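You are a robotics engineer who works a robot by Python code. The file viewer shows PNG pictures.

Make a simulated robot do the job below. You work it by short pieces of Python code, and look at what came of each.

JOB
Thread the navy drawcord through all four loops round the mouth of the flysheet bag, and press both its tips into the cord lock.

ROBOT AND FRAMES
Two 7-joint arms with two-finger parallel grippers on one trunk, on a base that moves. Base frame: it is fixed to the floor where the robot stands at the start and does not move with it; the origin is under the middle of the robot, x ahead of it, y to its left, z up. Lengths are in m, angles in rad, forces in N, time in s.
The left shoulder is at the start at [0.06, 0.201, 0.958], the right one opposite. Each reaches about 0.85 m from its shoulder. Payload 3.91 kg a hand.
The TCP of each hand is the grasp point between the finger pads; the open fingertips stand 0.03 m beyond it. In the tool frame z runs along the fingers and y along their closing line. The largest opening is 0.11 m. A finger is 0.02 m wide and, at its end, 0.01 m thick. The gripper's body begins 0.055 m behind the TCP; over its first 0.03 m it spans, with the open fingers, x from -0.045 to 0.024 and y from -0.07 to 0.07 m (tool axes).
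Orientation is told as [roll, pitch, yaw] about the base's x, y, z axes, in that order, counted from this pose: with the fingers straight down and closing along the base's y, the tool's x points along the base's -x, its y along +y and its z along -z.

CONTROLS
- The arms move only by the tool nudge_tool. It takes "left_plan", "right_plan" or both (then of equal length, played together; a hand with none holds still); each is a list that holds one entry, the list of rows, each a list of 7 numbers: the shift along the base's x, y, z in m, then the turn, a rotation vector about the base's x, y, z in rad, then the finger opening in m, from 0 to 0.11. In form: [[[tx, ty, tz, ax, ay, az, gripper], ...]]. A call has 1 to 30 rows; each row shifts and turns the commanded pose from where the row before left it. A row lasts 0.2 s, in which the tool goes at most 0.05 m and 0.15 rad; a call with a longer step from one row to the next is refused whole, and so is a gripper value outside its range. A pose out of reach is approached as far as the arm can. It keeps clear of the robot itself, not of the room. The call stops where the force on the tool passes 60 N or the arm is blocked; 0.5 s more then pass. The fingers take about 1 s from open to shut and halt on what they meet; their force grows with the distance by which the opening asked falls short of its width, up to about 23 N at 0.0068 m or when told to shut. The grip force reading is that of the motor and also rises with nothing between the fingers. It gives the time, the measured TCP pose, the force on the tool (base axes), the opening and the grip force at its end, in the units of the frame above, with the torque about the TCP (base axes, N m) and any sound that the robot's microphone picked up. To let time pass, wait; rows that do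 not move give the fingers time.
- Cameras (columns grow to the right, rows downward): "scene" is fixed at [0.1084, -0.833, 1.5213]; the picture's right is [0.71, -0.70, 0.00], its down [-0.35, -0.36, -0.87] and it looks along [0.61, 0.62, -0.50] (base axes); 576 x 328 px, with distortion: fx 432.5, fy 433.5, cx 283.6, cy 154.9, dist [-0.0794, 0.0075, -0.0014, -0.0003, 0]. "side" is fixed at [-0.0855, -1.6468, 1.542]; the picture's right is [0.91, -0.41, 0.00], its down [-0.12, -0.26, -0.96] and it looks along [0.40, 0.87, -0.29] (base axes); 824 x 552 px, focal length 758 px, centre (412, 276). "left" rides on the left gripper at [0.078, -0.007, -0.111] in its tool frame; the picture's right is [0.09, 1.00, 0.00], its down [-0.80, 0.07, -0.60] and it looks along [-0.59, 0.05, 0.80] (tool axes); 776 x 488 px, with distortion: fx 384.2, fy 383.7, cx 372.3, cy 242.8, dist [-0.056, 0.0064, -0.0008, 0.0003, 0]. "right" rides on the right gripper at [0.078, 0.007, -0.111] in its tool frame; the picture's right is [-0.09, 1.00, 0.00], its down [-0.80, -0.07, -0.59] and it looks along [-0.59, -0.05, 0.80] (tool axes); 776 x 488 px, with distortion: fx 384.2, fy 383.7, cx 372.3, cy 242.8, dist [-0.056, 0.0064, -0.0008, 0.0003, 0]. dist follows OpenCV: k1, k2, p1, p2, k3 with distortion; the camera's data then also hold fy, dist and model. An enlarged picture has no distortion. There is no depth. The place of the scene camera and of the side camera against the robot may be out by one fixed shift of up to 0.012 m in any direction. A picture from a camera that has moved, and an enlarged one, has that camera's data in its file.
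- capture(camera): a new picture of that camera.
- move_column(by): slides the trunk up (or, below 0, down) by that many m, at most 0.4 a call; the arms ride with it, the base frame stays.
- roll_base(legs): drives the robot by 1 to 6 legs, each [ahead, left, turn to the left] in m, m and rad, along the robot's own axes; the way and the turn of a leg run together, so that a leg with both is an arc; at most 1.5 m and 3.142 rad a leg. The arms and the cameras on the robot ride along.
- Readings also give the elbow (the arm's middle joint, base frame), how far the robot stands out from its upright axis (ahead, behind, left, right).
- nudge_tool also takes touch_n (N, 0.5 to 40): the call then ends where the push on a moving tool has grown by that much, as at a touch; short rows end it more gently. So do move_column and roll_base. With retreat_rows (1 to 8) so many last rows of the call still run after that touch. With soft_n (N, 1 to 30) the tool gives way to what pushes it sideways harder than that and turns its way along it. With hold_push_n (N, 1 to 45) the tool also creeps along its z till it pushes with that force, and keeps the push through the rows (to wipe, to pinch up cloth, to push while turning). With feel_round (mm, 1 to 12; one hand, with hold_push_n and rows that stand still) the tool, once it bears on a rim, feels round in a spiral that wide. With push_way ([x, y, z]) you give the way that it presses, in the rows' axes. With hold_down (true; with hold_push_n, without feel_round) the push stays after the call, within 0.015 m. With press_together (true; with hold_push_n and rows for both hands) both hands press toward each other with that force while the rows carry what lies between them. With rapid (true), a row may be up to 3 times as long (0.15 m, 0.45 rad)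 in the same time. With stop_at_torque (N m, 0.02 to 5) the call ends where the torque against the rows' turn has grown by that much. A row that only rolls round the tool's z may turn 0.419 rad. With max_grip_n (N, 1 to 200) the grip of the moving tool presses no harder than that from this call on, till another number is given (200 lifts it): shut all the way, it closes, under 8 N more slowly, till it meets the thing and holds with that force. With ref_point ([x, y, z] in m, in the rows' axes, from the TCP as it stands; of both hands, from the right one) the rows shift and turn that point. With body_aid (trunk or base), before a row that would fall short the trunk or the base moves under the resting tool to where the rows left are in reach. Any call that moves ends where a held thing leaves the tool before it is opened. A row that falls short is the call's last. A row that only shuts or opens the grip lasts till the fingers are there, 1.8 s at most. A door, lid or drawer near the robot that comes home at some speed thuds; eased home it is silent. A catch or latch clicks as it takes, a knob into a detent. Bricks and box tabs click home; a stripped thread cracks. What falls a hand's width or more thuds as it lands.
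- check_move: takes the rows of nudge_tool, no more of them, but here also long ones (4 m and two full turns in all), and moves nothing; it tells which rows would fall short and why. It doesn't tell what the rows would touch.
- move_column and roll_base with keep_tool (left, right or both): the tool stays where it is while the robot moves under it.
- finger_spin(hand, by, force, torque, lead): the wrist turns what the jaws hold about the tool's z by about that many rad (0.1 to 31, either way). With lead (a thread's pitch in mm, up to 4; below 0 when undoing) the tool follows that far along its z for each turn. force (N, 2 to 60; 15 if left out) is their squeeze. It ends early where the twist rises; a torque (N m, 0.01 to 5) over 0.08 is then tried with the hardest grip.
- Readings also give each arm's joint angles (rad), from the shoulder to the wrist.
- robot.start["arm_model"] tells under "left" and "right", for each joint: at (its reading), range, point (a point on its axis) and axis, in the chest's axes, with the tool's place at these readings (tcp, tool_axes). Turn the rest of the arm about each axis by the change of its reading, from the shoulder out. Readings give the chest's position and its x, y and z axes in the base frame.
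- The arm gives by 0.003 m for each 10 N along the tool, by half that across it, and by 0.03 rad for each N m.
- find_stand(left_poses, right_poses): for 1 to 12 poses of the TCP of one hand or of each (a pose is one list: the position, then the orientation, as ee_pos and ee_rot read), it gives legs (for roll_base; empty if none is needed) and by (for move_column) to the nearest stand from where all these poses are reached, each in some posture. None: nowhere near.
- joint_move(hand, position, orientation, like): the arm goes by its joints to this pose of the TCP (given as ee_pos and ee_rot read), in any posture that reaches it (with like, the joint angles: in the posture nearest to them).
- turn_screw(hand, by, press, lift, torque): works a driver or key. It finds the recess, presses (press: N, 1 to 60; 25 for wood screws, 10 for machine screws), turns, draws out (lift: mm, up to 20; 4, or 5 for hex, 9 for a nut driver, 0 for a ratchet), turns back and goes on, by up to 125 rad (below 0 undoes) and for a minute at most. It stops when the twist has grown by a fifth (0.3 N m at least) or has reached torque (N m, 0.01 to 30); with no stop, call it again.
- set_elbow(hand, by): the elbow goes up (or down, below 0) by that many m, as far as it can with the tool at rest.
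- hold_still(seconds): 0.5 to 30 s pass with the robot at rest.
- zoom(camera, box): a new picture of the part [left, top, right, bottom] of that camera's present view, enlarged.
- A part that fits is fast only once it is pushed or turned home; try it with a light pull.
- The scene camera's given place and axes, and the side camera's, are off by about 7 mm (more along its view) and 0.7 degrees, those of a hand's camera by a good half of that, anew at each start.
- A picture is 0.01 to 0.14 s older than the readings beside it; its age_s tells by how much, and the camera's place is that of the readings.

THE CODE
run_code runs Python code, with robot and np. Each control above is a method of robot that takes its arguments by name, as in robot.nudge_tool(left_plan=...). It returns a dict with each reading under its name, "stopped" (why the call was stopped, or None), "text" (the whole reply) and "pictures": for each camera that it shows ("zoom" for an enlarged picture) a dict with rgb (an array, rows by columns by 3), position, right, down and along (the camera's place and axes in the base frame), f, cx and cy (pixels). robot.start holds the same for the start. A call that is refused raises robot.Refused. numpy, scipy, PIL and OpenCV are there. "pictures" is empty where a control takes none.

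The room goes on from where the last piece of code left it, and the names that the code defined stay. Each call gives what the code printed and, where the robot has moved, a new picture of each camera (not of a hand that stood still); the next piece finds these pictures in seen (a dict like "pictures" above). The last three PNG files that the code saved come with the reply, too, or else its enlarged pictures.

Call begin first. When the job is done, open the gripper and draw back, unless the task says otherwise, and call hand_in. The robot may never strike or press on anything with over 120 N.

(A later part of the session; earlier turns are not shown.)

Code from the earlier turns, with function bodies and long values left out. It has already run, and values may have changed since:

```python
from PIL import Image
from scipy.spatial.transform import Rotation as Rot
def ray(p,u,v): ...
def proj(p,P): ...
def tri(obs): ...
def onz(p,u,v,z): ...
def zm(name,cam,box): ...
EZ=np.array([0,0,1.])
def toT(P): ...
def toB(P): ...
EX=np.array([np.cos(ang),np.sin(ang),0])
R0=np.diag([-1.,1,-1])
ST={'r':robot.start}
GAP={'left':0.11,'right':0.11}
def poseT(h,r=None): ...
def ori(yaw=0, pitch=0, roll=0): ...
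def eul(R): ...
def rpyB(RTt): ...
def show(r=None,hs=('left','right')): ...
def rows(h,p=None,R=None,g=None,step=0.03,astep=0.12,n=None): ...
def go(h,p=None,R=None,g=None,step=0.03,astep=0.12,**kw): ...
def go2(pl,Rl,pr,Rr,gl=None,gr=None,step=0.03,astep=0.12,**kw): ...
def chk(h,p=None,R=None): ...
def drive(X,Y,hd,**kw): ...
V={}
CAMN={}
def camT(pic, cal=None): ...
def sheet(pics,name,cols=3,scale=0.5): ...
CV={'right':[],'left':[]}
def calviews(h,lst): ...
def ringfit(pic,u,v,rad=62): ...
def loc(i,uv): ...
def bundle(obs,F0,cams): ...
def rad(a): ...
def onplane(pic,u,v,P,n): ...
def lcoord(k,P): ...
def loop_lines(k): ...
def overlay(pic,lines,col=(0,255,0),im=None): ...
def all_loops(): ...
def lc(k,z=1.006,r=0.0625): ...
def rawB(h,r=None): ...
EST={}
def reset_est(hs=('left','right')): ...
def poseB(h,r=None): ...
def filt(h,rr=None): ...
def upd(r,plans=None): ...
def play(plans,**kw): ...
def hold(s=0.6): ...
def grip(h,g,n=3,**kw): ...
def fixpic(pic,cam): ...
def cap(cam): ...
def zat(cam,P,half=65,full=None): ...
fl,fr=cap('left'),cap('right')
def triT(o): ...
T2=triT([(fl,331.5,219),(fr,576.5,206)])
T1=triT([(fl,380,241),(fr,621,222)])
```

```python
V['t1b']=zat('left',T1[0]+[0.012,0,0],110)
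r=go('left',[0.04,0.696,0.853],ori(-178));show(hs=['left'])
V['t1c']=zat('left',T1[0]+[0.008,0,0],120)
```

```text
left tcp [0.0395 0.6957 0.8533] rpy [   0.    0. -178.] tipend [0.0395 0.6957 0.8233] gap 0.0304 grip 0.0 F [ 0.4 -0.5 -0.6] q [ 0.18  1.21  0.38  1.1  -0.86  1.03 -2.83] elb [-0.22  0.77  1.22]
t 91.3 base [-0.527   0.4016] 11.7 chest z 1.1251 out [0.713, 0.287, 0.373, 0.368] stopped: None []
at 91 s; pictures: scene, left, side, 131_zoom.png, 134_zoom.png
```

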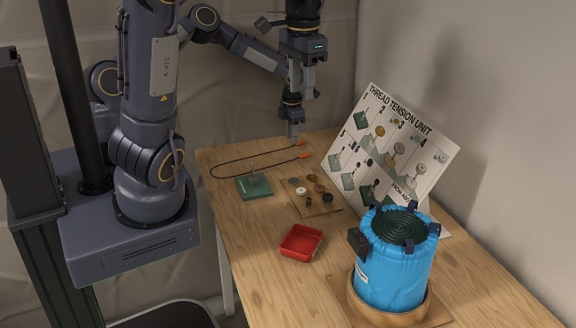

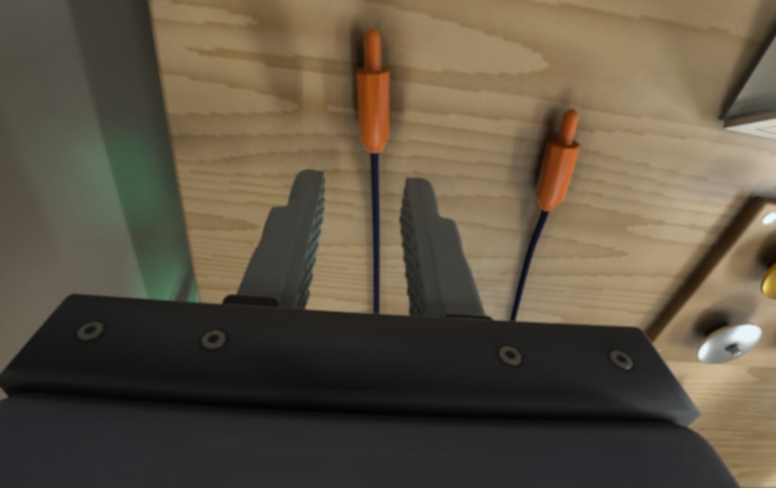

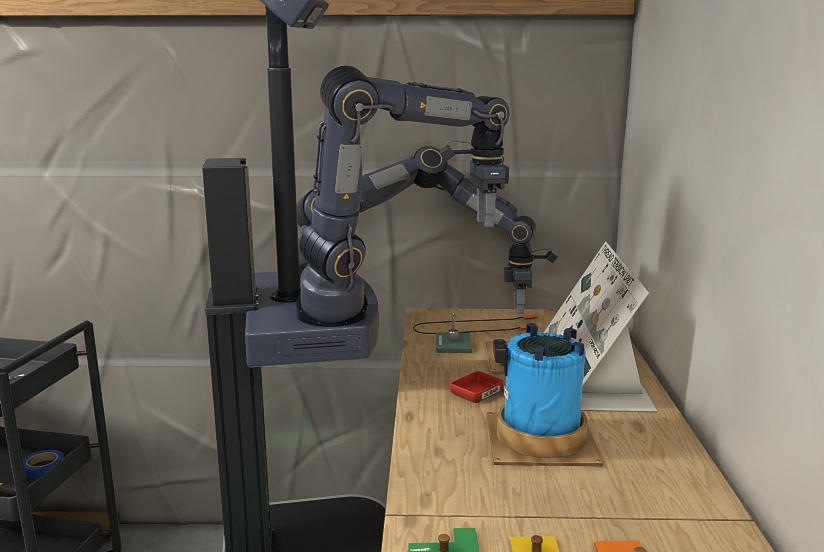

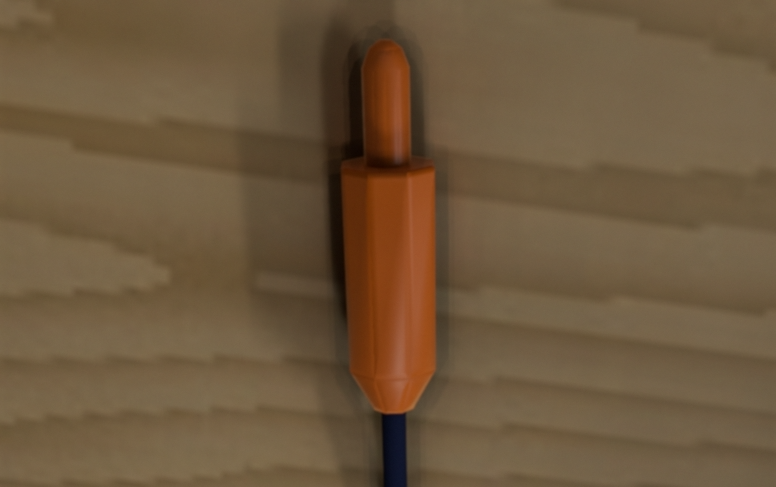

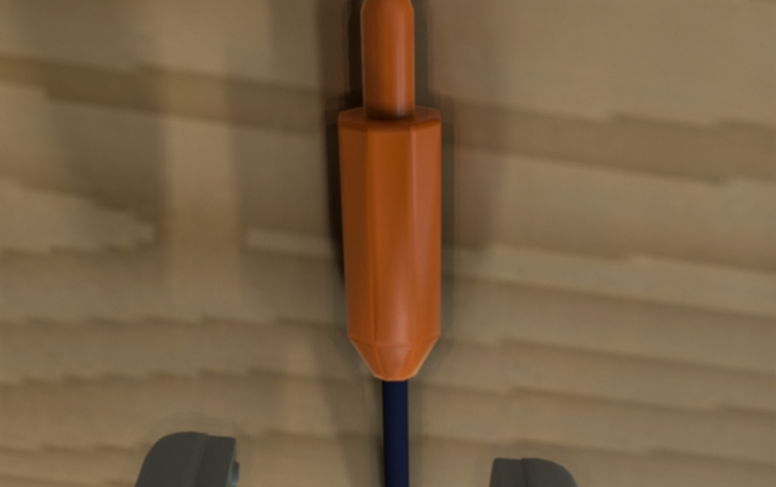

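```python
s=V['t1s'];fp=np.array([0.0411+0.0008,0.695-0.0152-0.008,0.8547])
off=proj(camT(s),fp)-[372,212];print('side px offset',off)
N=triT([(V['t1b'],386,40),(s,480+off[0],293+off[1])]);B=triT([(V['t1b'],394,410),(s,384+off[0],297+off[1])]);print(N,B)
print(triT([(V['t1b'],387,163),(V['t1c'],389,118)]),triT([(V['t1b'],393,372),(V['t1c'],394,338)]))
for z in (0.8125,):
    for p,L in ((V['t1b'],[(386,40),(341,165),(435,165),(350,372),(436,372),(394,410),(363,90),(411,90),(383,440),(406,440)]),(V['t1c'],[(338,117),(441,117),(348,338),(440,338),(395,378),(362,50),(414,50),(383,420),(408,420)])):
        print(np.array([onplane(p,u,v,[0,0,z],EZ) for u,v in L]))
```

```text
side px offset [6.085  0.3368]
(array([0.0973, 0.6986, 0.8062]), [0.0006, 0.0006]) (array([0.0512, 0.6914, 0.8064]), [0.001, 0.001])
(array([0.0808, 0.6967, 0.7957]), [0.0001, 0.0001]) (array([0.0532, 0.6923, 0.7988]), [0.0001, 0.0001])
[[0.0974 0.6988 0.8125]
 [0.0829 0.7027 0.8125]
 [0.0845 0.6909 0.8125]
 [0.0569 0.6987 0.8125]
 [0.0584 0.6869 0.8125]
 [0.0524 0.692  0.8125]
 [0.0917 0.701  0.8125]
 [0.0924 0.6951 0.8125]
 [0.0478 0.6929 0.8125]
 [0.0482 0.6897 0.8125]]
[[0.0836 0.7031 0.8125]
 [0.0851 0.6913 0.8125]
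 [0.0576 0.6991 0.8125]
 [0.0591 0.6874 0.8125]
 [0.053  0.6924 0.8125]
 [0.0909 0.7012 0.8125]
 [0.0916 0.6954 0.8125]
 [0.0469 0.6932 0.8125]
 [0.0473 0.6899 0.8125]]
at 91 s; pictures: none, as the robot has not moved
```

```python
r=go('left',[0.054,0.6923,0.845],ori(-171.4),g=0.026);show(hs=['left'])
r=go('left',[0.054,0.6923,0.824],step=0.001,touch_n=2.0);show(hs=['left'])
r=hold(0.6);show(hs=['left'])
V['g1']=zat('left',[0.07,0.695,0.806],130)
V['g1s']=zat('side',[0.07,0.695,0.806],68)
```

```text
left tcp [0.0537 0.6925 0.8451] rpy [  -0.     0.  -171.3] tipend [0.0537 0.6925 0.8151] gap 0.0265 grip 0.1 F [-0.9 -0.2  0. ] q [ 0.16  1.26  0.37  1.01 -0.84  1.05 -2.74] elb [-0.21  0.76  1.21]
t 92.1 base [-0.5269  0.4017] 11.7 chest z 1.1251 out [0.729, 0.287, 0.361, 0.367] stopped: None []
STOPPED stopped in row 17 (left hand): the force on the tool changed by as much as was asked; the commanded pose now lies on the row's line, as far along as the tool got
left tcp [0.054  0.6953 0.8301] rpy [  -0.1    0.1 -171.2] tipend [0.054  0.6953 0.8001] gap 0.0265 grip 0.0 F [-1.4  0.2  0.4] q [ 0.16  1.3   0.36  0.99 -0.84  1.03 -2.75] elb [-0.21  0.76  1.19]
t 96.0 base [-0.527   0.4017] 11.7 chest z 1.125 out [0.729, 0.287, 0.36, 0.367] stopped: stopped in row 17 (left hand): the force on the tool changed by as much as was asked; the commanded pose now lies on the row's line, as far along as the tool got []
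left tcp [0.054  0.6953 0.8302] rpy [  -0.1    0.1 -171.2] tipend [0.0541 0.6953 0.8002] gap 0.0265 grip 0.1 F [-1.2 -0.7  0.4] q [ 0.16  1.3   0.36  0.99 -0.84  1.03 -2.75] elb [-0.21  0.76  1.19]
t 96.6 base [-0.527   0.4017] 11.7 chest z 1.1251 out [0.729, 0.287, 0.36, 0.367] stopped: None []
at 97 s; pictures: scene, left, side, 140_zoom.png, 142_zoom.png
```

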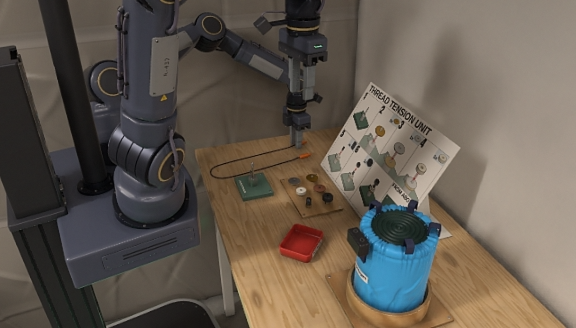

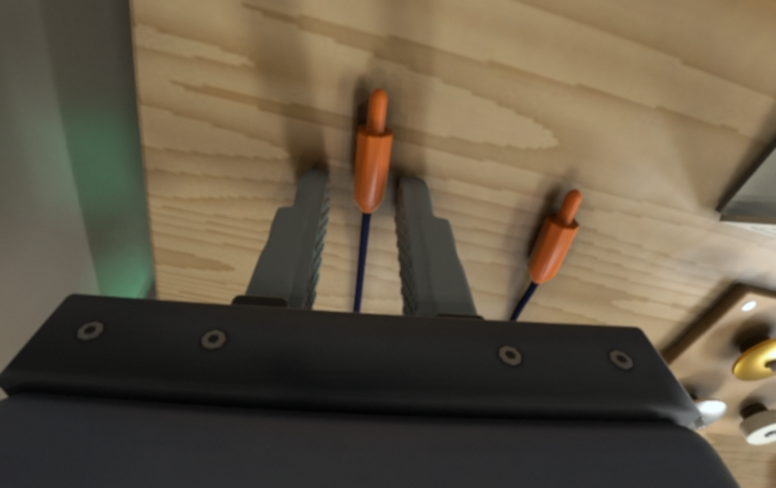

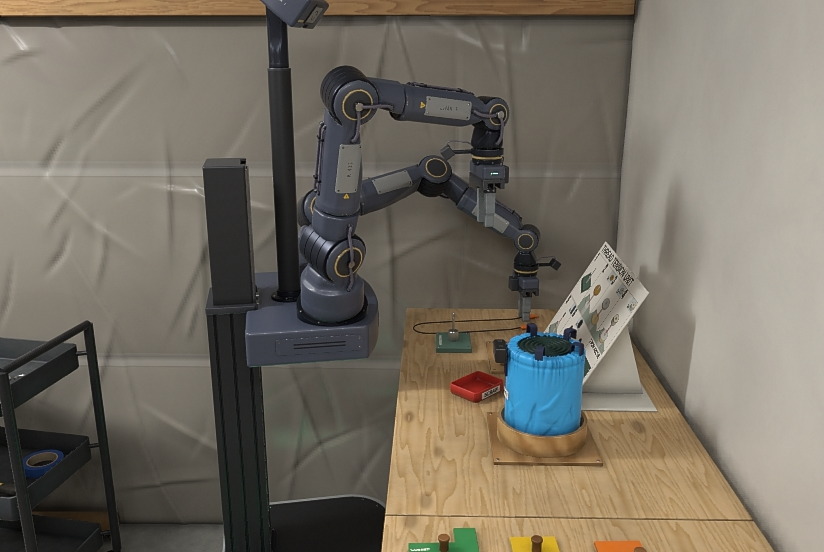

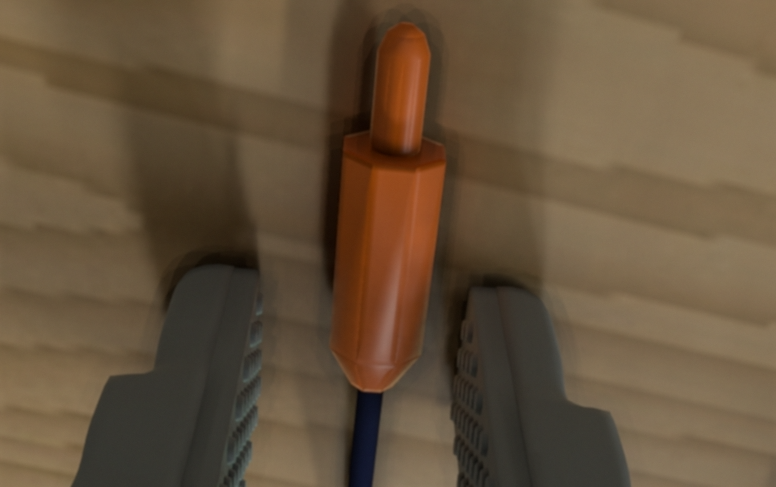

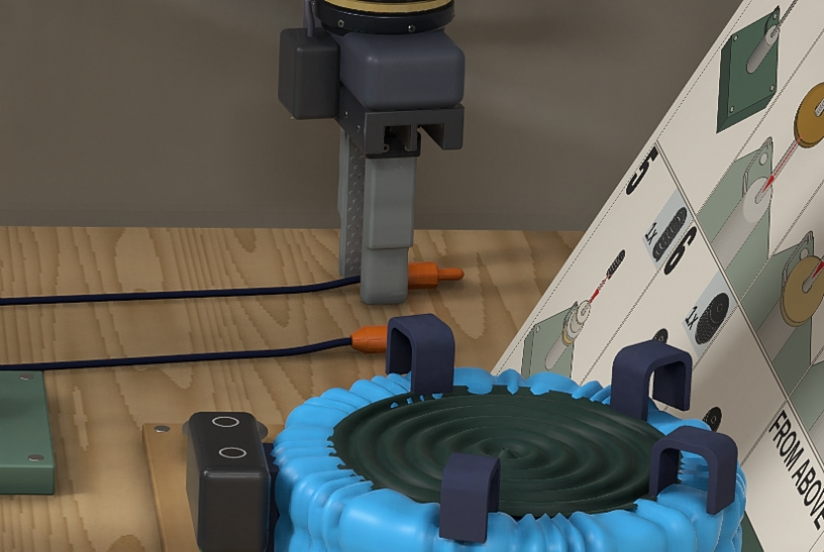

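```python
def intool(pic,P):
    p,R=pic['tcp'];return (np.array(P)-p)@R
g=V['g1']
for u,v in [(405,22),(343,146),(446,154),(332,352),(421,356),(371,388),(376,60),(430,62)]: print(intool(g,onplane(g,u,v,[0,0,0.806],EZ)))
for u,v in [(258,270),(470,290)]: print('finger',intool(g,onplane(g,u,v,[0,0,0.8002],EZ)))
TP=dict(nose=0.0145,body=0.0265,taper=0.0055,rb=0.006,rn=0.003)
def tip_lines(N,d):
    # N nose end, d unit vector toward the nose
    d=np.array(d,float);d/=np.linalg.norm(d);N=np.array(N,float)
    a=np.cross(EZ,d) if abs(d[2])<0.9 else np.cross(EX,d);a/=np.linalg.norm(a);b=np.cross(d,a)
    def ring(s,r,n=8): return np.array([N-s*d+r/np.cos(np.pi/n)*(np.cos(t)*a+np.sin(t)*b) for t in np.arange(n+1)*2*np.pi/n+np.pi/n])
    s1=TP['nose'];s2=s1+TP['body'];s3=s2+TP['taper']
    return [N[None],ring(0.003,TP['rn'],16),ring(s1,TP['rb']),ring(s2,TP['rb']),ring(s3,0.003)]
def fing_lines(h,pose=None,gap=None):
    p,R=pose or poseT(h);gap=ST['r'][h+'_finger_gap'] if gap is None else gap
    out=[]
    for s in (-1,1):
        out.append(np.array([p+R@[x,s*gap/2,z] for x,z in [(0.01,0.0),(0.01,0.03),(-0.01,0.03),(-0.01,0.0)]]))
    return out
N=onplane(g,405,22,[0,0,0.806],EZ);B=onplane(g,371,388,[0,0,0.806],EZ);print(N,B,np.linalg.norm(N-B),np.degrees(np.arctan2(*(N-B)[1::-1])))
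Image.fromarray(overlay(g,tip_lines(N,N-B)+fing_lines('left'))).save('a.png')
p,R=poseT('left');yy=intool(g,B+0.008*(N-B)/0.046)[1]
r=go('left',p+yy*R[:,1]+[0,0,0.001]);
r=grip('left',0.0,6);show(hs=['left'])
V['g2']=zat('left',[0.07,0.695,0.806],130)
Image.fromarray(V['g2']['rgb']).save('b.png')
```

```text
[0.0429 0.0021 0.0243]
[ 0.0281 -0.0039  0.0243]
[0.0283 0.0086 0.0242]
[-0.0002 -0.0033  0.0242]
[0.0003 0.0087 0.0242]
[-0.0053  0.0024  0.0242]
[ 0.0385 -0.0008  0.0243]
[0.0388 0.0054 0.0243]
finger [ 0.0081 -0.014   0.03  ]
finger [0.0078 0.0147 0.03  ]
[0.0968 0.6999 0.806 ] [0.0492 0.6921 0.806 ] 0.04825906776390489 9.212418106888727
left tcp [0.0551 0.6903 0.8321] rpy [  -0.1    0.1 -171.3] tipend [0.0552 0.6903 0.8022] gap 0.0111 grip 23.3 F [ 0.1 -0.2  0.5] q [ 0.16  1.3   0.36  0.99 -0.84  1.03 -2.74] elb [-0.21  0.75  1.2 ]
t 99.0 base [-0.527   0.4017] 11.7 chest z 1.1251 out [0.729, 0.287, 0.358, 0.367] stopped: None []
at 99 s; pictures: scene, left, side, a.png, b.png
```

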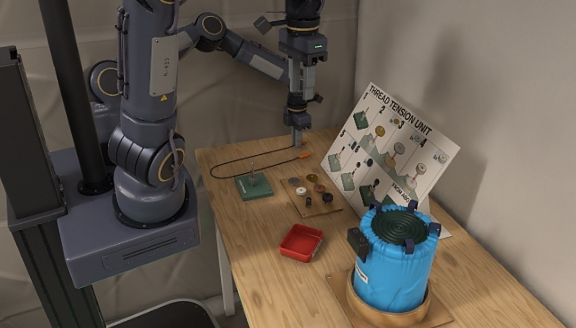

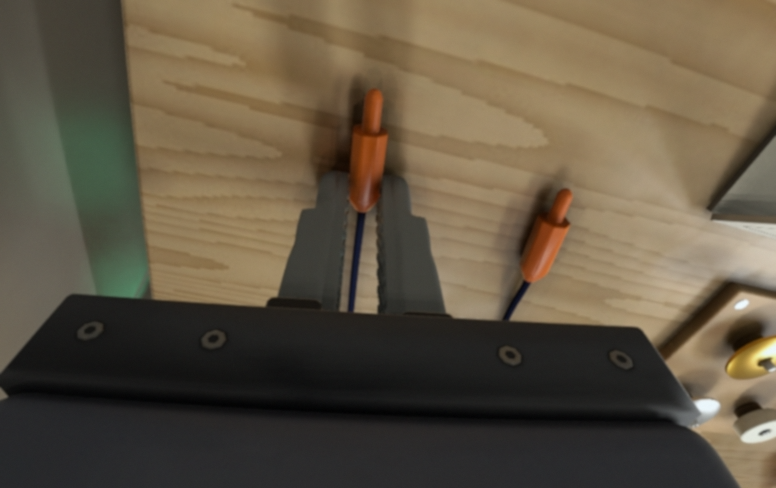

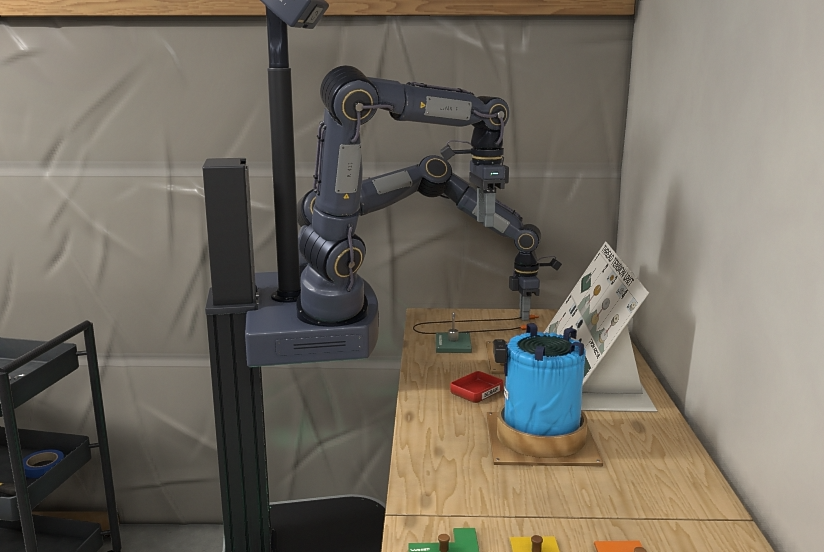

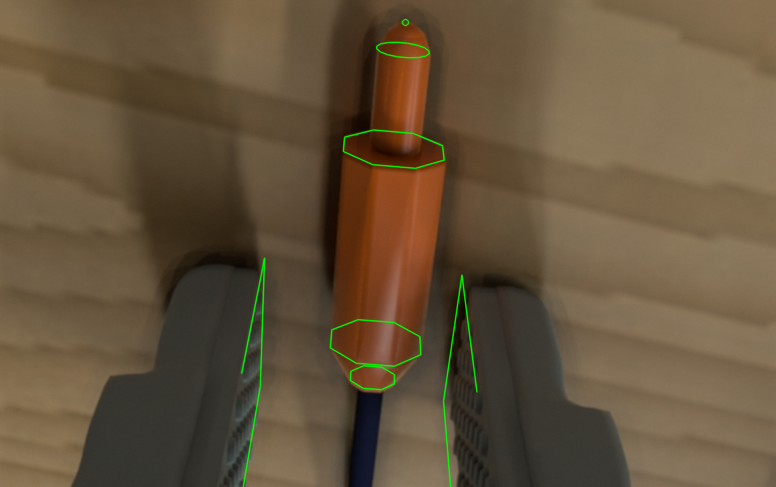

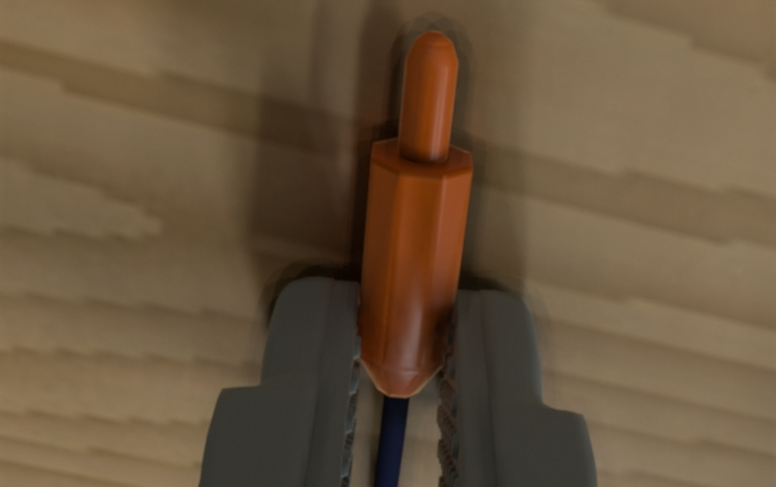

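```python
TP=dict(nose=0.0145,body=0.028,taper=0.0045,rb=0.006,rn=0.003)
p,R=poseT('left')
r=go('left',p+[-0.01,0,0.06],step=0.01)
r=go('left',[-0.08,0.67,1.05],ori(-171.4),step=0.02);show(hs=['left'])
p,R=poseT('left')
V['g3']=zat('left',p+R@[0.017,0,0.025],130)
V['g3s']=zat('side',p+R@[0.0,0,0.035],68)
```

```text
STOPPED stopped in row 4 (left hand): the arm was blocked; the commanded pose is now the measured one
left tcp [0.0252 0.6874 0.9176] rpy [  -0.1    0.1 -171.2] tipend [0.0252 0.6875 0.8876] gap 0.0111 grip 23.6 F [ 0.3 -0.6  0.3] q [ 0.15  1.06  0.39  1.22 -0.8   1.09 -2.69] elb [-0.24  0.77  1.27]
t 101.9 base [-0.527   0.4016] 11.7 chest z 1.1251 out [0.698, 0.287, 0.378, 0.367] stopped: stopped in row 4 (left hand): the arm was blocked; the commanded pose is now the measured one []
at 102 s; pictures: scene, left, side, 152_zoom.png, 154_zoom.png
```

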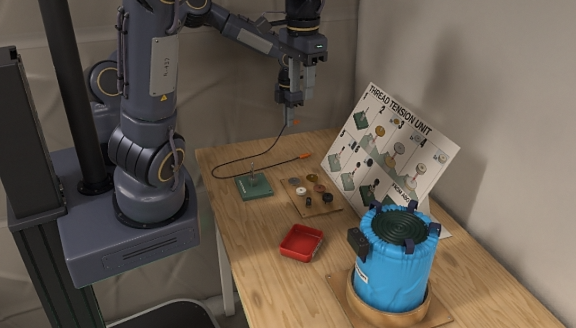

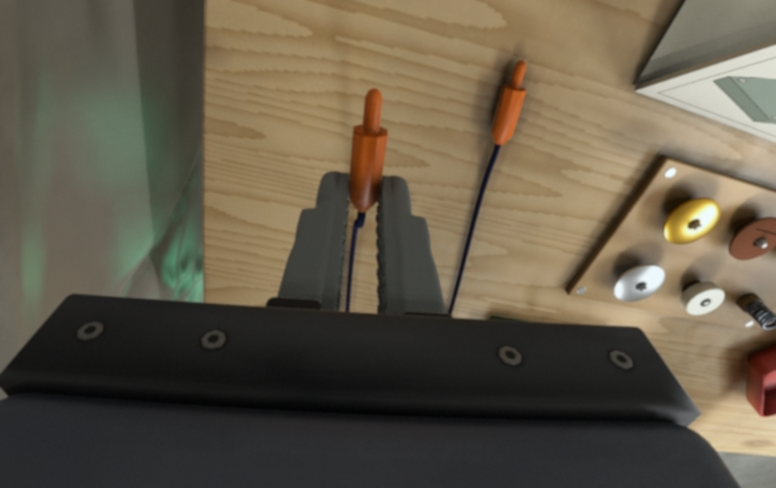

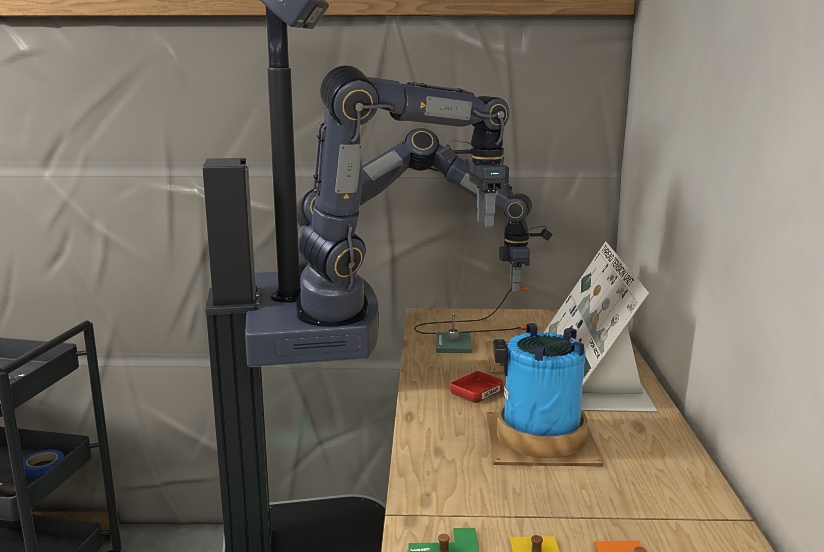

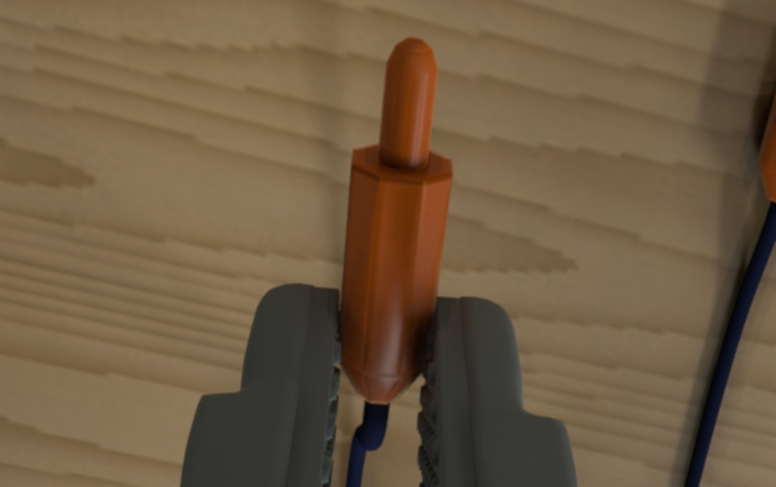

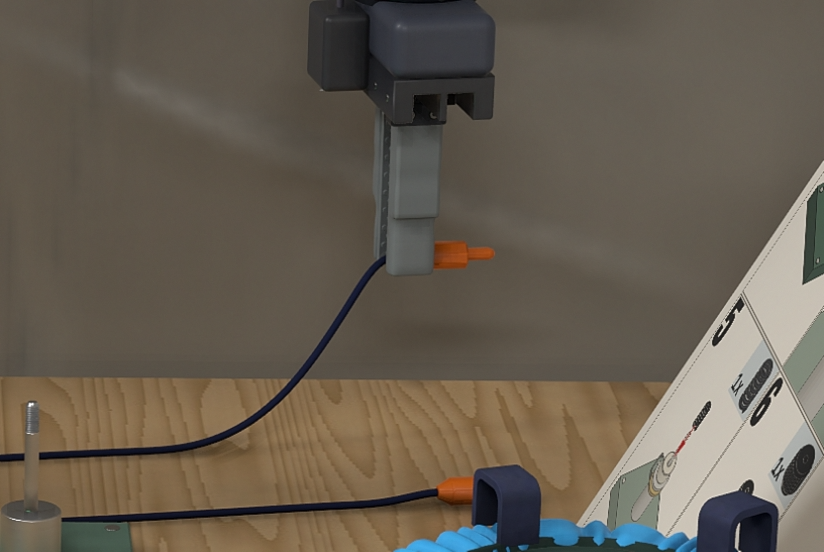

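```python
print(ST['r']['text'])
r=upd(robot.set_elbow(hand='left',by=0.03));show(hs=['left'])
```

```text
time_s: 101.9
left_ee_pos: [1.017, 0.0692, 0.9176]
left_ee_rot: [-0.001, 0.001, 2.847]
left_wrist_force: [0.0, -0.7, 0.3]
left_moment: [0.0, 0.01, -0.03]
left_finger_gap: 0.0111
left_grasp_force: 23.6
left_joint angles: [0.15, 1.056, 0.391, 1.215, -0.801, 1.086, -2.686]
left_elbow: [0.8108, 0.2594, 1.2684]
right_ee_pos: [0.7287, -0.2507, 1.2]
right_ee_rot: [0.002, -0.001, -0.242]
right_wrist_force: [0.1, 0.1, -0.3]
right_moment: [0.02, -0.03, 0.02]
right_finger_gap: 0.0399
right_grasp_force: 0.0
right_joint angles: [-0.51, 0.11, -0.29, 1.688, -0.312, 1.431, 0.274]
right_elbow: [0.4185, -0.2607, 1.4481]
left joints allow a turn about the tool's z of: [0.349, -6.283]
the left forearm leant on something, up to 17 N
trunk travel left (down, up): [-0.571, 0.019]
robot x, y, heading: [0.3955, 0.0511, -0.244]
stands out: [0.698, 0.287, 0.378, 0.367]
chest position: [0.4003, 0.0537, 1.1251]
chest axes: [[0.9704, -0.2415, -0.0021], [0.2415, 0.9704, 0.0002], [0.002, -0.0007, 1.0]]
stops so far: 1
stopped in row 4 (left hand): the arm was blocked; the commanded pose is now the measured one
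left tcp [0.0253 0.6874 0.9177] rpy [  -0.1    0.2 -171.3] tipend [0.0254 0.6874 0.8877] gap 0.0111 grip 23.3 F [ 0.8  0.2 -0.3] q [-0.02  1.02  0.07  1.22 -0.49  0.98 -2.84] elb [-0.24  0.72  1.3 ]
t 102.8 base [-0.527   0.4017] 11.7 chest z 1.1282 out [0.698, 0.287, 0.324, 0.368] stopped: None []
at 103 s; pictures: scene, side
```

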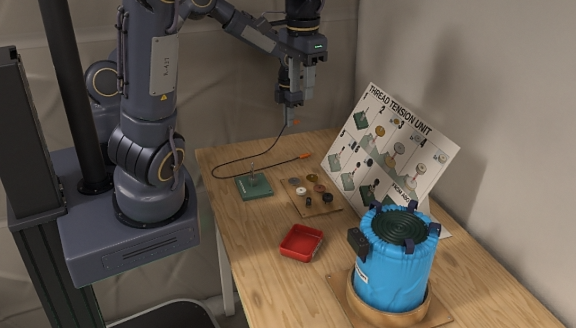

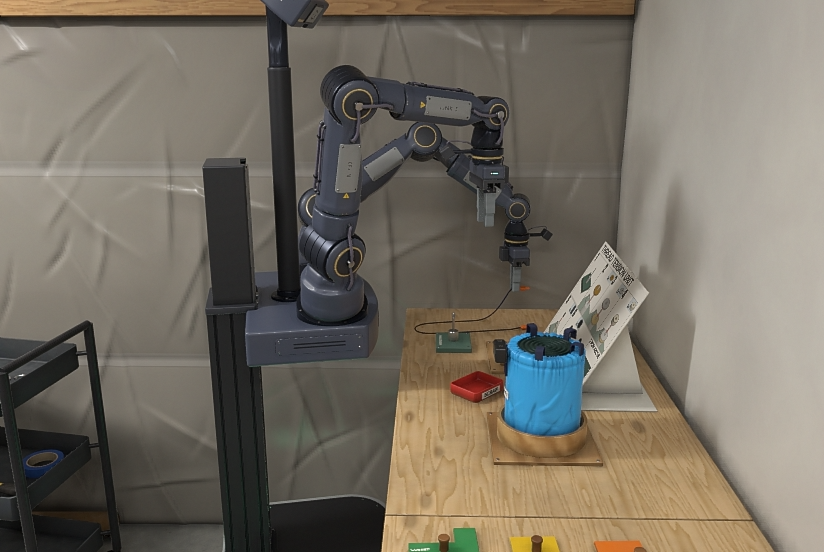

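```python
def alerts(r):
    for l in r['text'].split('\n'):
        if any(w in l.lower() for w in ('sound','click','thud','short','heard','left the','microph','leant','lean','struck','bump','slid','slip')): print('>>',l)
def play(plans,**kw):
    n=max(len(v) for v in plans.values())
    for h in plans:
        plans[h]=plans[h]+[[0,0,0,0,0,0,plans[h][-1][6]]]*(n-len(plans[h]))
    for i in range(0,n,30):
        pl={h:v[i:i+30] for h,v in plans.items()}
        r=upd(robot.nudge_tool(**{h+'_plan':[v] for h,v in pl.items()},**kw),pl)
        for h in plans: GAP[h]=pl[h][-1][6]
        alerts(r)
        if r['stopped']: print('STOPPED',r['stopped']);break
    return r
p0,_=poseT('left');p1=np.array([-0.13,0.675,1.18])
for i in range(1,7):
    r=go('left',p0+(p1-p0)*i/6,ori(-171.4+i*12),step=0.02);e=toT(r['left_elbow']);print(e,r['left_joint angles'])
    if r['stopped'] or e[1]>0.745: break
show()
```

```text
[-0.2608  0.7235  1.3341] [-0.066, 0.883, 0.035, 1.342, -0.454, 0.993, -2.634]
[-0.2971  0.715   1.3698] [-0.138, 0.749, -0.03, 1.433, -0.387, 1.033, -2.452]
[-0.3295  0.7093  1.3974] [-0.192, 0.621, -0.065, 1.504, -0.353, 1.091, -2.253]
[-0.3657  0.711   1.4218] [-0.251, 0.503, -0.098, 1.548, -0.328, 1.169, -2.049]
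[-0.4017  0.709   1.4371] [-0.318, 0.386, -0.12, 1.573, -0.314, 1.272, -1.843]
[-0.4344  0.7087  1.443 ] [-0.375, 0.288, -0.138, 1.564, -0.304, 1.386, -1.621]
left tcp [-0.1295  0.6753  1.1803] rpy [ -0.   -0.1 -99.2] tipend [-0.1296  0.6753  1.1503] gap 0.0111 grip 23.3 F [0.1 0.9 0.6] q [-0.38  0.29 -0.14  1.56 -0.3   1.39 -1.62] elb [-0.43  0.71  1.44]
right tcp [-0.096   0.2741  1.2   ] rpy [ 0.1 -0.1 11.8] tipend [-0.0959  0.2742  1.17  ] gap 0.0399 grip 0.1 F [0.  0.4 0.9] q [-0.51  0.11 -0.29  1.69 -0.31  1.43  0.27] elb [-0.37  0.13  1.45]
t 109.3 base [-0.527   0.4017] 11.7 chest z 1.1269 out [0.504, 0.287, 0.347, 0.367] stopped: None []
at 109 s; pictures: scene, left, side
```

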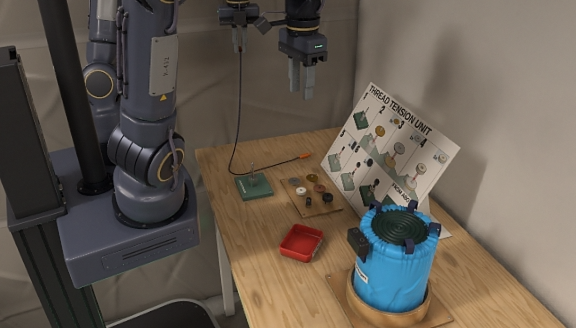

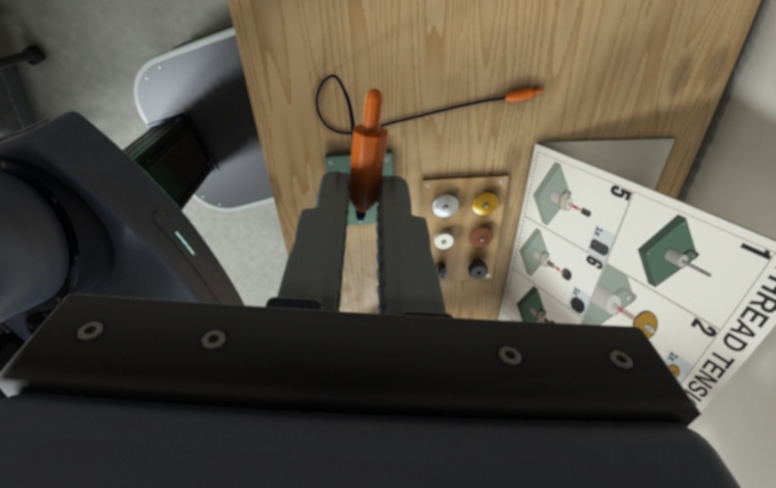

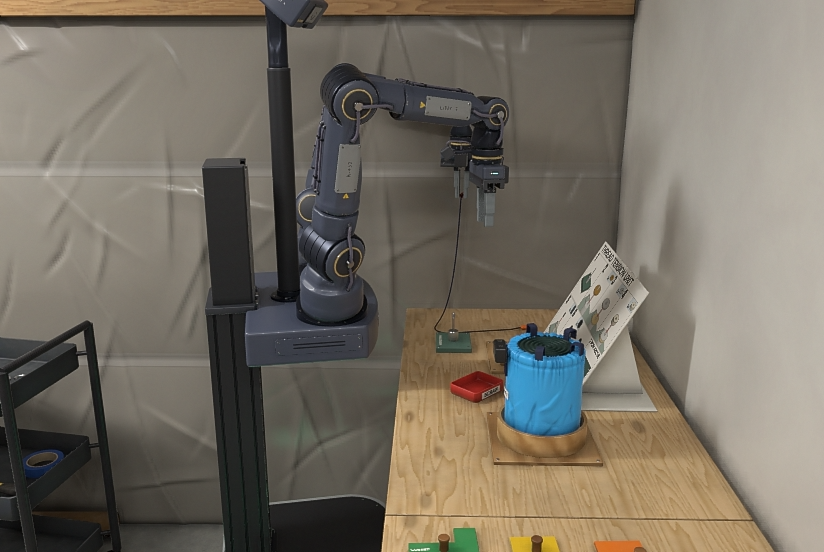

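```python
fl=cap('left');fr=cap('right')
print(onplane(fl,535,144,[0,0,0.802],EZ),onplane(fr,538,198,[0,0,0.802],EZ),onplane(fr,255,161,[0,0,0.802],EZ))
print('tip',onplane(fl,543,91,[0,0,0.806],EZ),onplane(fl,505,97,[0,0,0.806],EZ))
r=go('right',[-0.04,0.42,1.08],ori(10),g=0.03);show(hs=['right'])
r=go('right',[0.0,0.56,0.95],ori(9),step=0.02);show(hs=['right'])
```

```text
[0.0844 0.5445 0.802 ] [0.0799 0.5554 0.802 ] [0.0725 0.1296 0.802 ]
tip [0.0809 0.6148 0.806 ] [0.0347 0.61   0.806 ]
right tcp [-0.0405  0.4194  1.079 ] rpy [-0.   0.  10.1] tipend [-0.0405  0.4194  1.049 ] gap 0.0299 grip 0.0 F [-0.6  0.4 -0.2] q [-0.54  0.6  -0.23  1.58 -0.23  1.11  0.48] elb [-0.26  0.25  1.42]
t 112.7 base [-0.527   0.4017] 11.7 chest z 1.1269 out [0.529, 0.287, 0.347, 0.296] stopped: None []
right tcp [-0.0003  0.5603  0.95  ] rpy [-0.1  0.2  9.1] tipend [-0.0004  0.5602  0.9201] gap 0.0299 grip 0.1 F [ 0.1 -0.   0.2] q [-0.56  1.13 -0.18  1.15 -0.17  1.03  0.61] elb [-0.19  0.37  1.32]
t 115.2 base [-0.527   0.4017] 11.7 chest z 1.1276 out [0.601, 0.287, 0.348, 0.296] stopped: None []
at 115 s; pictures: scene, right, side
```

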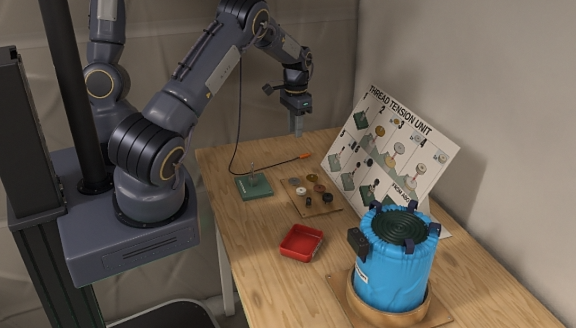

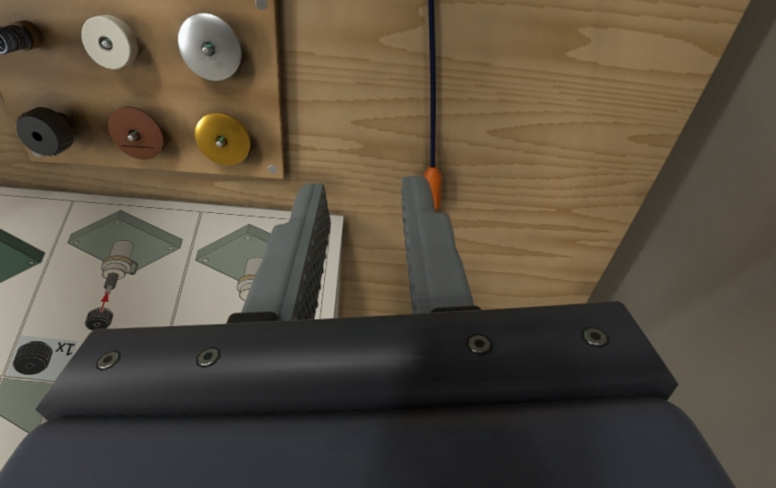

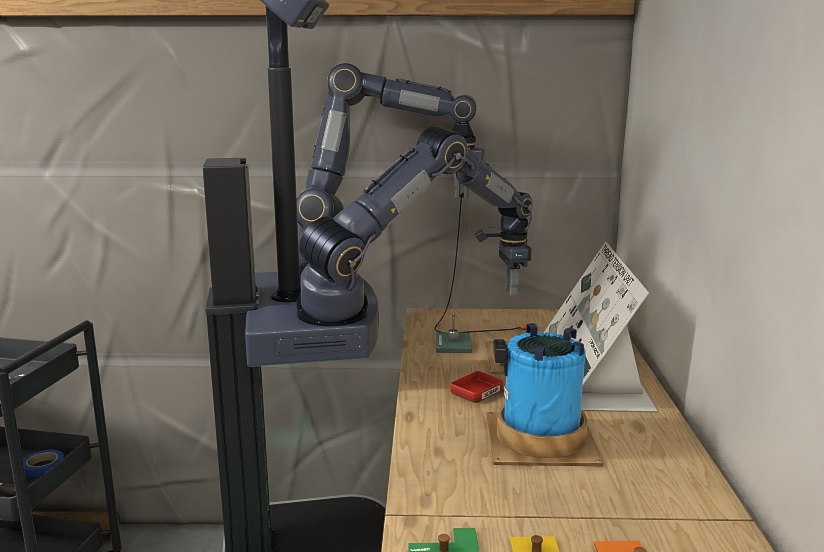

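```python
r=go('right',[0.043,0.611,0.88],ori(7),step=0.015);show(hs=['right'])
r=go('right',[0.043,0.611,0.848],ori(7),step=0.01);show(hs=['right'])
V['t2']=zat('right',[0.057,0.612,0.806],100)
```

```text
right tcp [0.0429 0.6102 0.8799] rpy [0.1 0.1 6.9] tipend [0.0428 0.6102 0.8499] gap 0.0299 grip 0.0 F [ 0.4 -0.1 -0.3] q [-0.5   1.45 -0.18  0.73 -0.15  1.12  0.63] elb [-0.17  0.41  1.22]
t 116.9 base [-0.527   0.4017] 11.7 chest z 1.1276 out [0.65, 0.287, 0.349, 0.295] stopped: None []
right tcp [0.0431 0.6109 0.8484] rpy [-0.  -0.1  6.9] tipend [0.0431 0.6109 0.8184] gap 0.0299 grip 0.1 F [ 1.   0.5 -0.6] q [-0.49  1.52 -0.18  0.7  -0.15  1.08  0.64] elb [-0.16  0.42  1.2 ]
t 118.0 base [-0.527   0.4017] 11.7 chest z 1.1276 out [0.649, 0.287, 0.349, 0.295] stopped: None []
at 118 s; pictures: scene, right, side, 173_zoom.png
```

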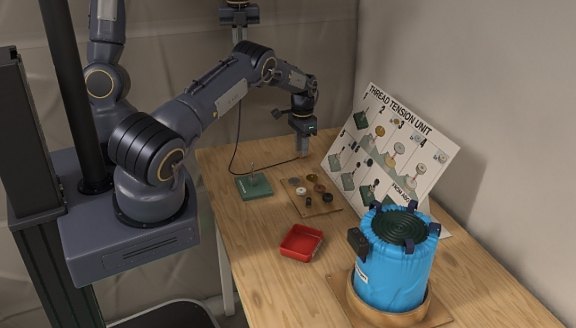

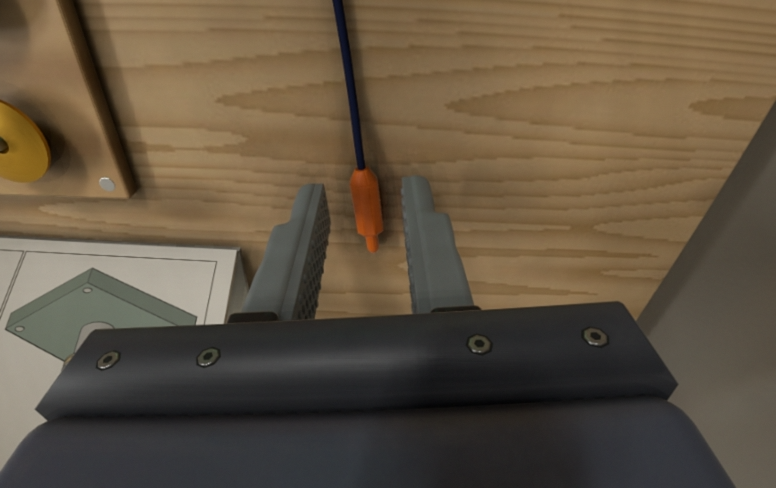

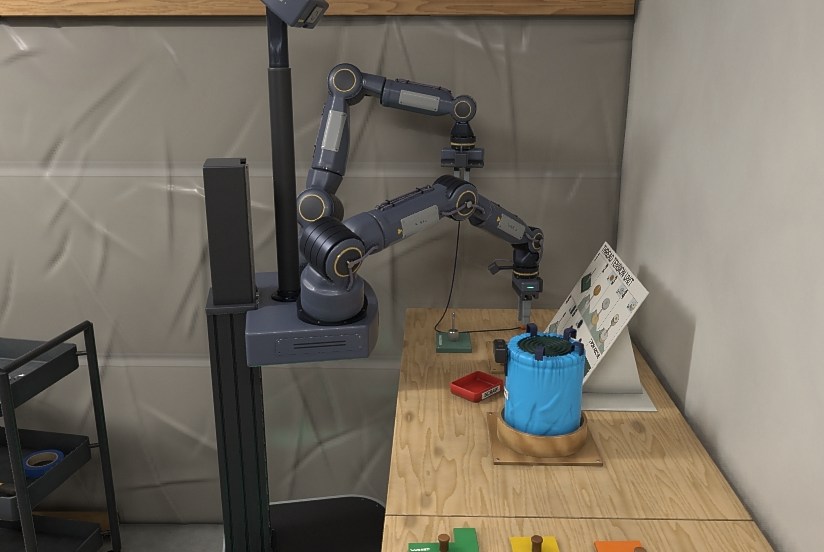

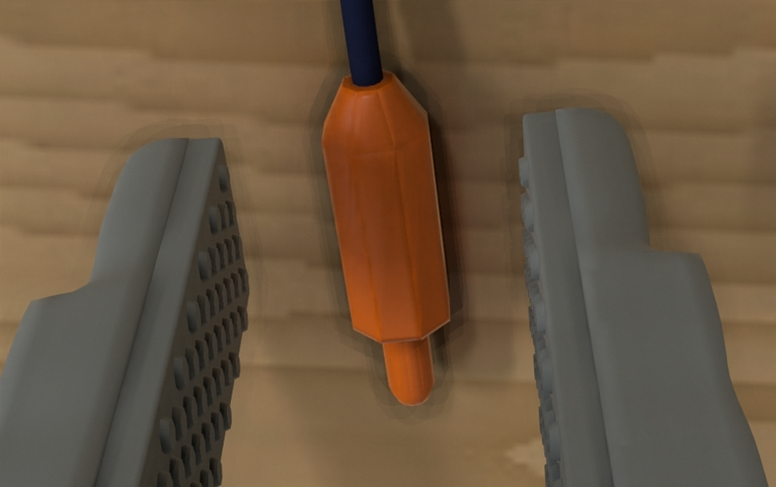

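```python
g=V['t2']
N=onplane(g,411,402,[0,0,0.806],EZ);B=onplane(g,368,78,[0,0,0.806],EZ);d=(N-B)/np.linalg.norm(N-B);yw=np.degrees(np.arctan2(d[1],d[0]));print(N,B,np.linalg.norm(N-B),yw)
G=B+0.015*d
r=go('right',[G[0],G[1],0.838],ori(yw),g=0.026,step=0.005)
r=go('right',[G[0],G[1],0.8312],ori(yw),step=0.002,touch_n=3);show(hs=['right'])
r=grip('right',0.0,6);show(hs=['right'])
p,R=poseT('right')
r=go('right',p+[-0.01,0,0.05],step=0.01);show(hs=['right'])
p,R=poseT('right')
V['g4']=zat('right',p+R@[-0.01,0,0.025],100)
V['g4s']=zat('side',p+R@[0.0,0,0.035],68)
```

```text
[0.0811 0.6157 0.806 ] [0.0352 0.609  0.806 ] 0.04641965217567793 8.301485950019812
right tcp [0.0503 0.6111 0.8309] rpy [-0.  -0.   8.3] tipend [0.0503 0.6111 0.8009] gap 0.0258 grip 0.0 F [-0.   1.  -0.2] q [-0.47  1.58 -0.18  0.61 -0.16  1.1   0.6 ] elb [-0.16  0.42  1.18]
t 120.4 base [-0.527   0.4017] 11.7 chest z 1.1276 out [0.657, 0.287, 0.349, 0.294] stopped: None []
right tcp [0.0504 0.6111 0.8307] rpy [-0.1 -0.1  8.3] tipend [0.0505 0.6111 0.8007] gap 0.011 grip 22.9 F [-0.   0.3  0.5] q [-0.47  1.58 -0.18  0.61 -0.16  1.11  0.59] elb [-0.16  0.42  1.18]
t 122.2 base [-0.527   0.4017] 11.7 chest z 1.1276 out [0.657, 0.287, 0.349, 0.294] stopped: None []
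right tcp [0.0401 0.6117 0.8805] rpy [-0.2 -0.1  8.4] tipend [0.0402 0.6116 0.8505] gap 0.011 grip 22.9 F [ 0.2 -0.4  0.1] q [-0.52  1.45 -0.18  0.73 -0.16  1.12  0.61] elb [-0.17  0.42  1.22]
t 123.9 base [-0.527   0.4017] 11.7 chest z 1.1276 out [0.647, 0.287, 0.349, 0.295] stopped: None []
at 124 s; pictures: scene, right, side, 180_zoom.png, 182_zoom.png
```

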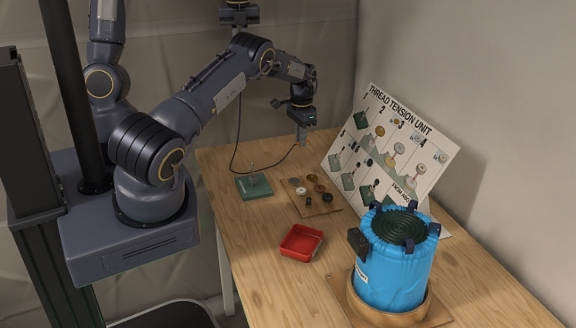

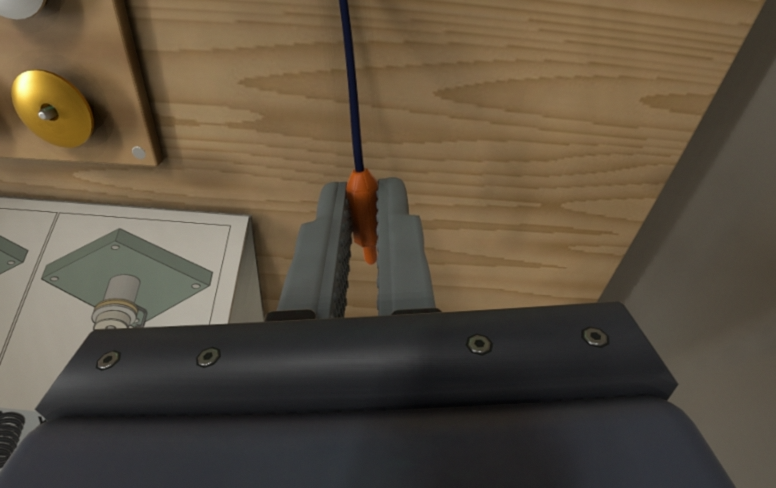

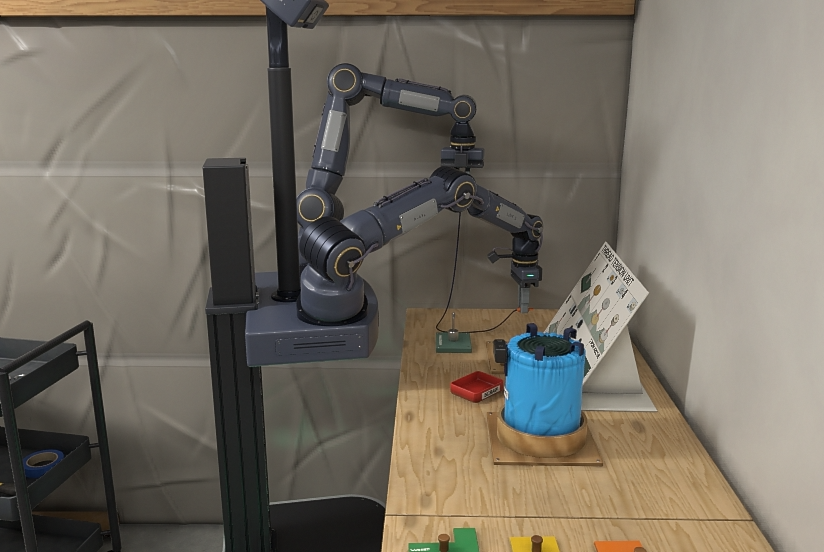

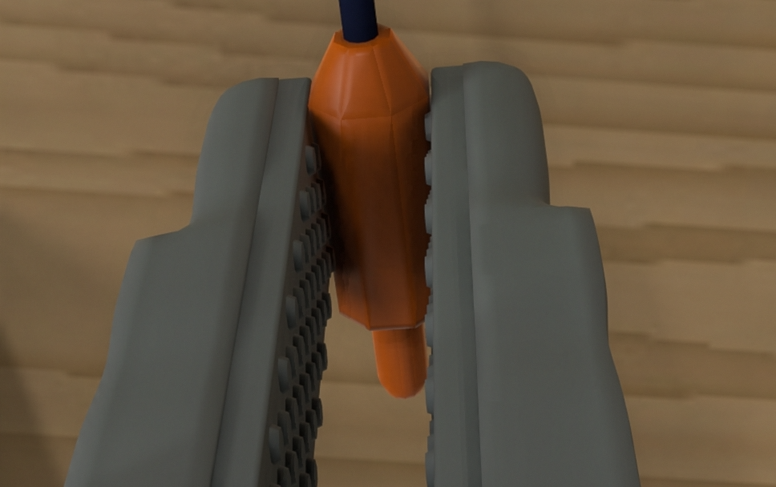

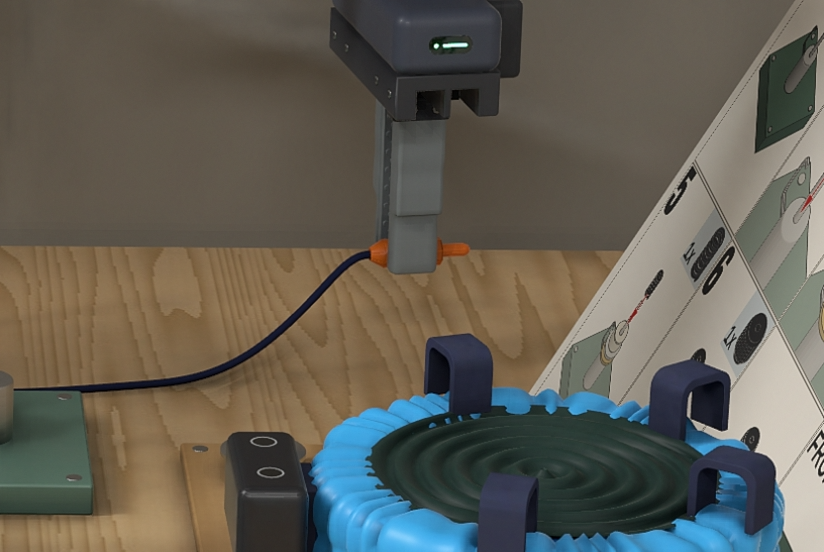

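```python
r=go2([-0.13,0.675,1.24],ori(-99),[0.015,0.55,1.03],ori(8),step=0.02)
r=go2([-0.13,0.675,1.28],ori(-99),[-0.02,0.44,1.17],ori(8),step=0.02)
r=go2([-0.13,0.65,1.28],ori(-99),[-0.09,0.30,1.27],ori(8),step=0.02);show()
```

```text
left tcp [-0.1306  0.65    1.2803] rpy [  0.1  -0.  -99. ] tipend [-0.1306  0.65    1.2503] gap 0.0111 grip 22.5 F [ 0.4 -0.1 -0.3] q [-0.47  0.28 -0.08  1.29 -0.3   1.69 -1.56] elb [-0.44  0.7   1.45]
right tcp [-0.0903  0.2994  1.2703] rpy [0.1 0.  7.8] tipend [-0.0903  0.2994  1.2403] gap 0.011 grip 23.0 F [-0.7 -1.3  0.2] q [-0.57  0.16 -0.25  1.44 -0.29  1.65  0.38] elb [-0.36  0.14  1.45]
t 132.1 base [-0.527   0.4017] 11.7 chest z 1.1266 out [0.496, 0.287, 0.345, 0.358] stopped: None []
at 132 s; pictures: scene, right, left, side
```

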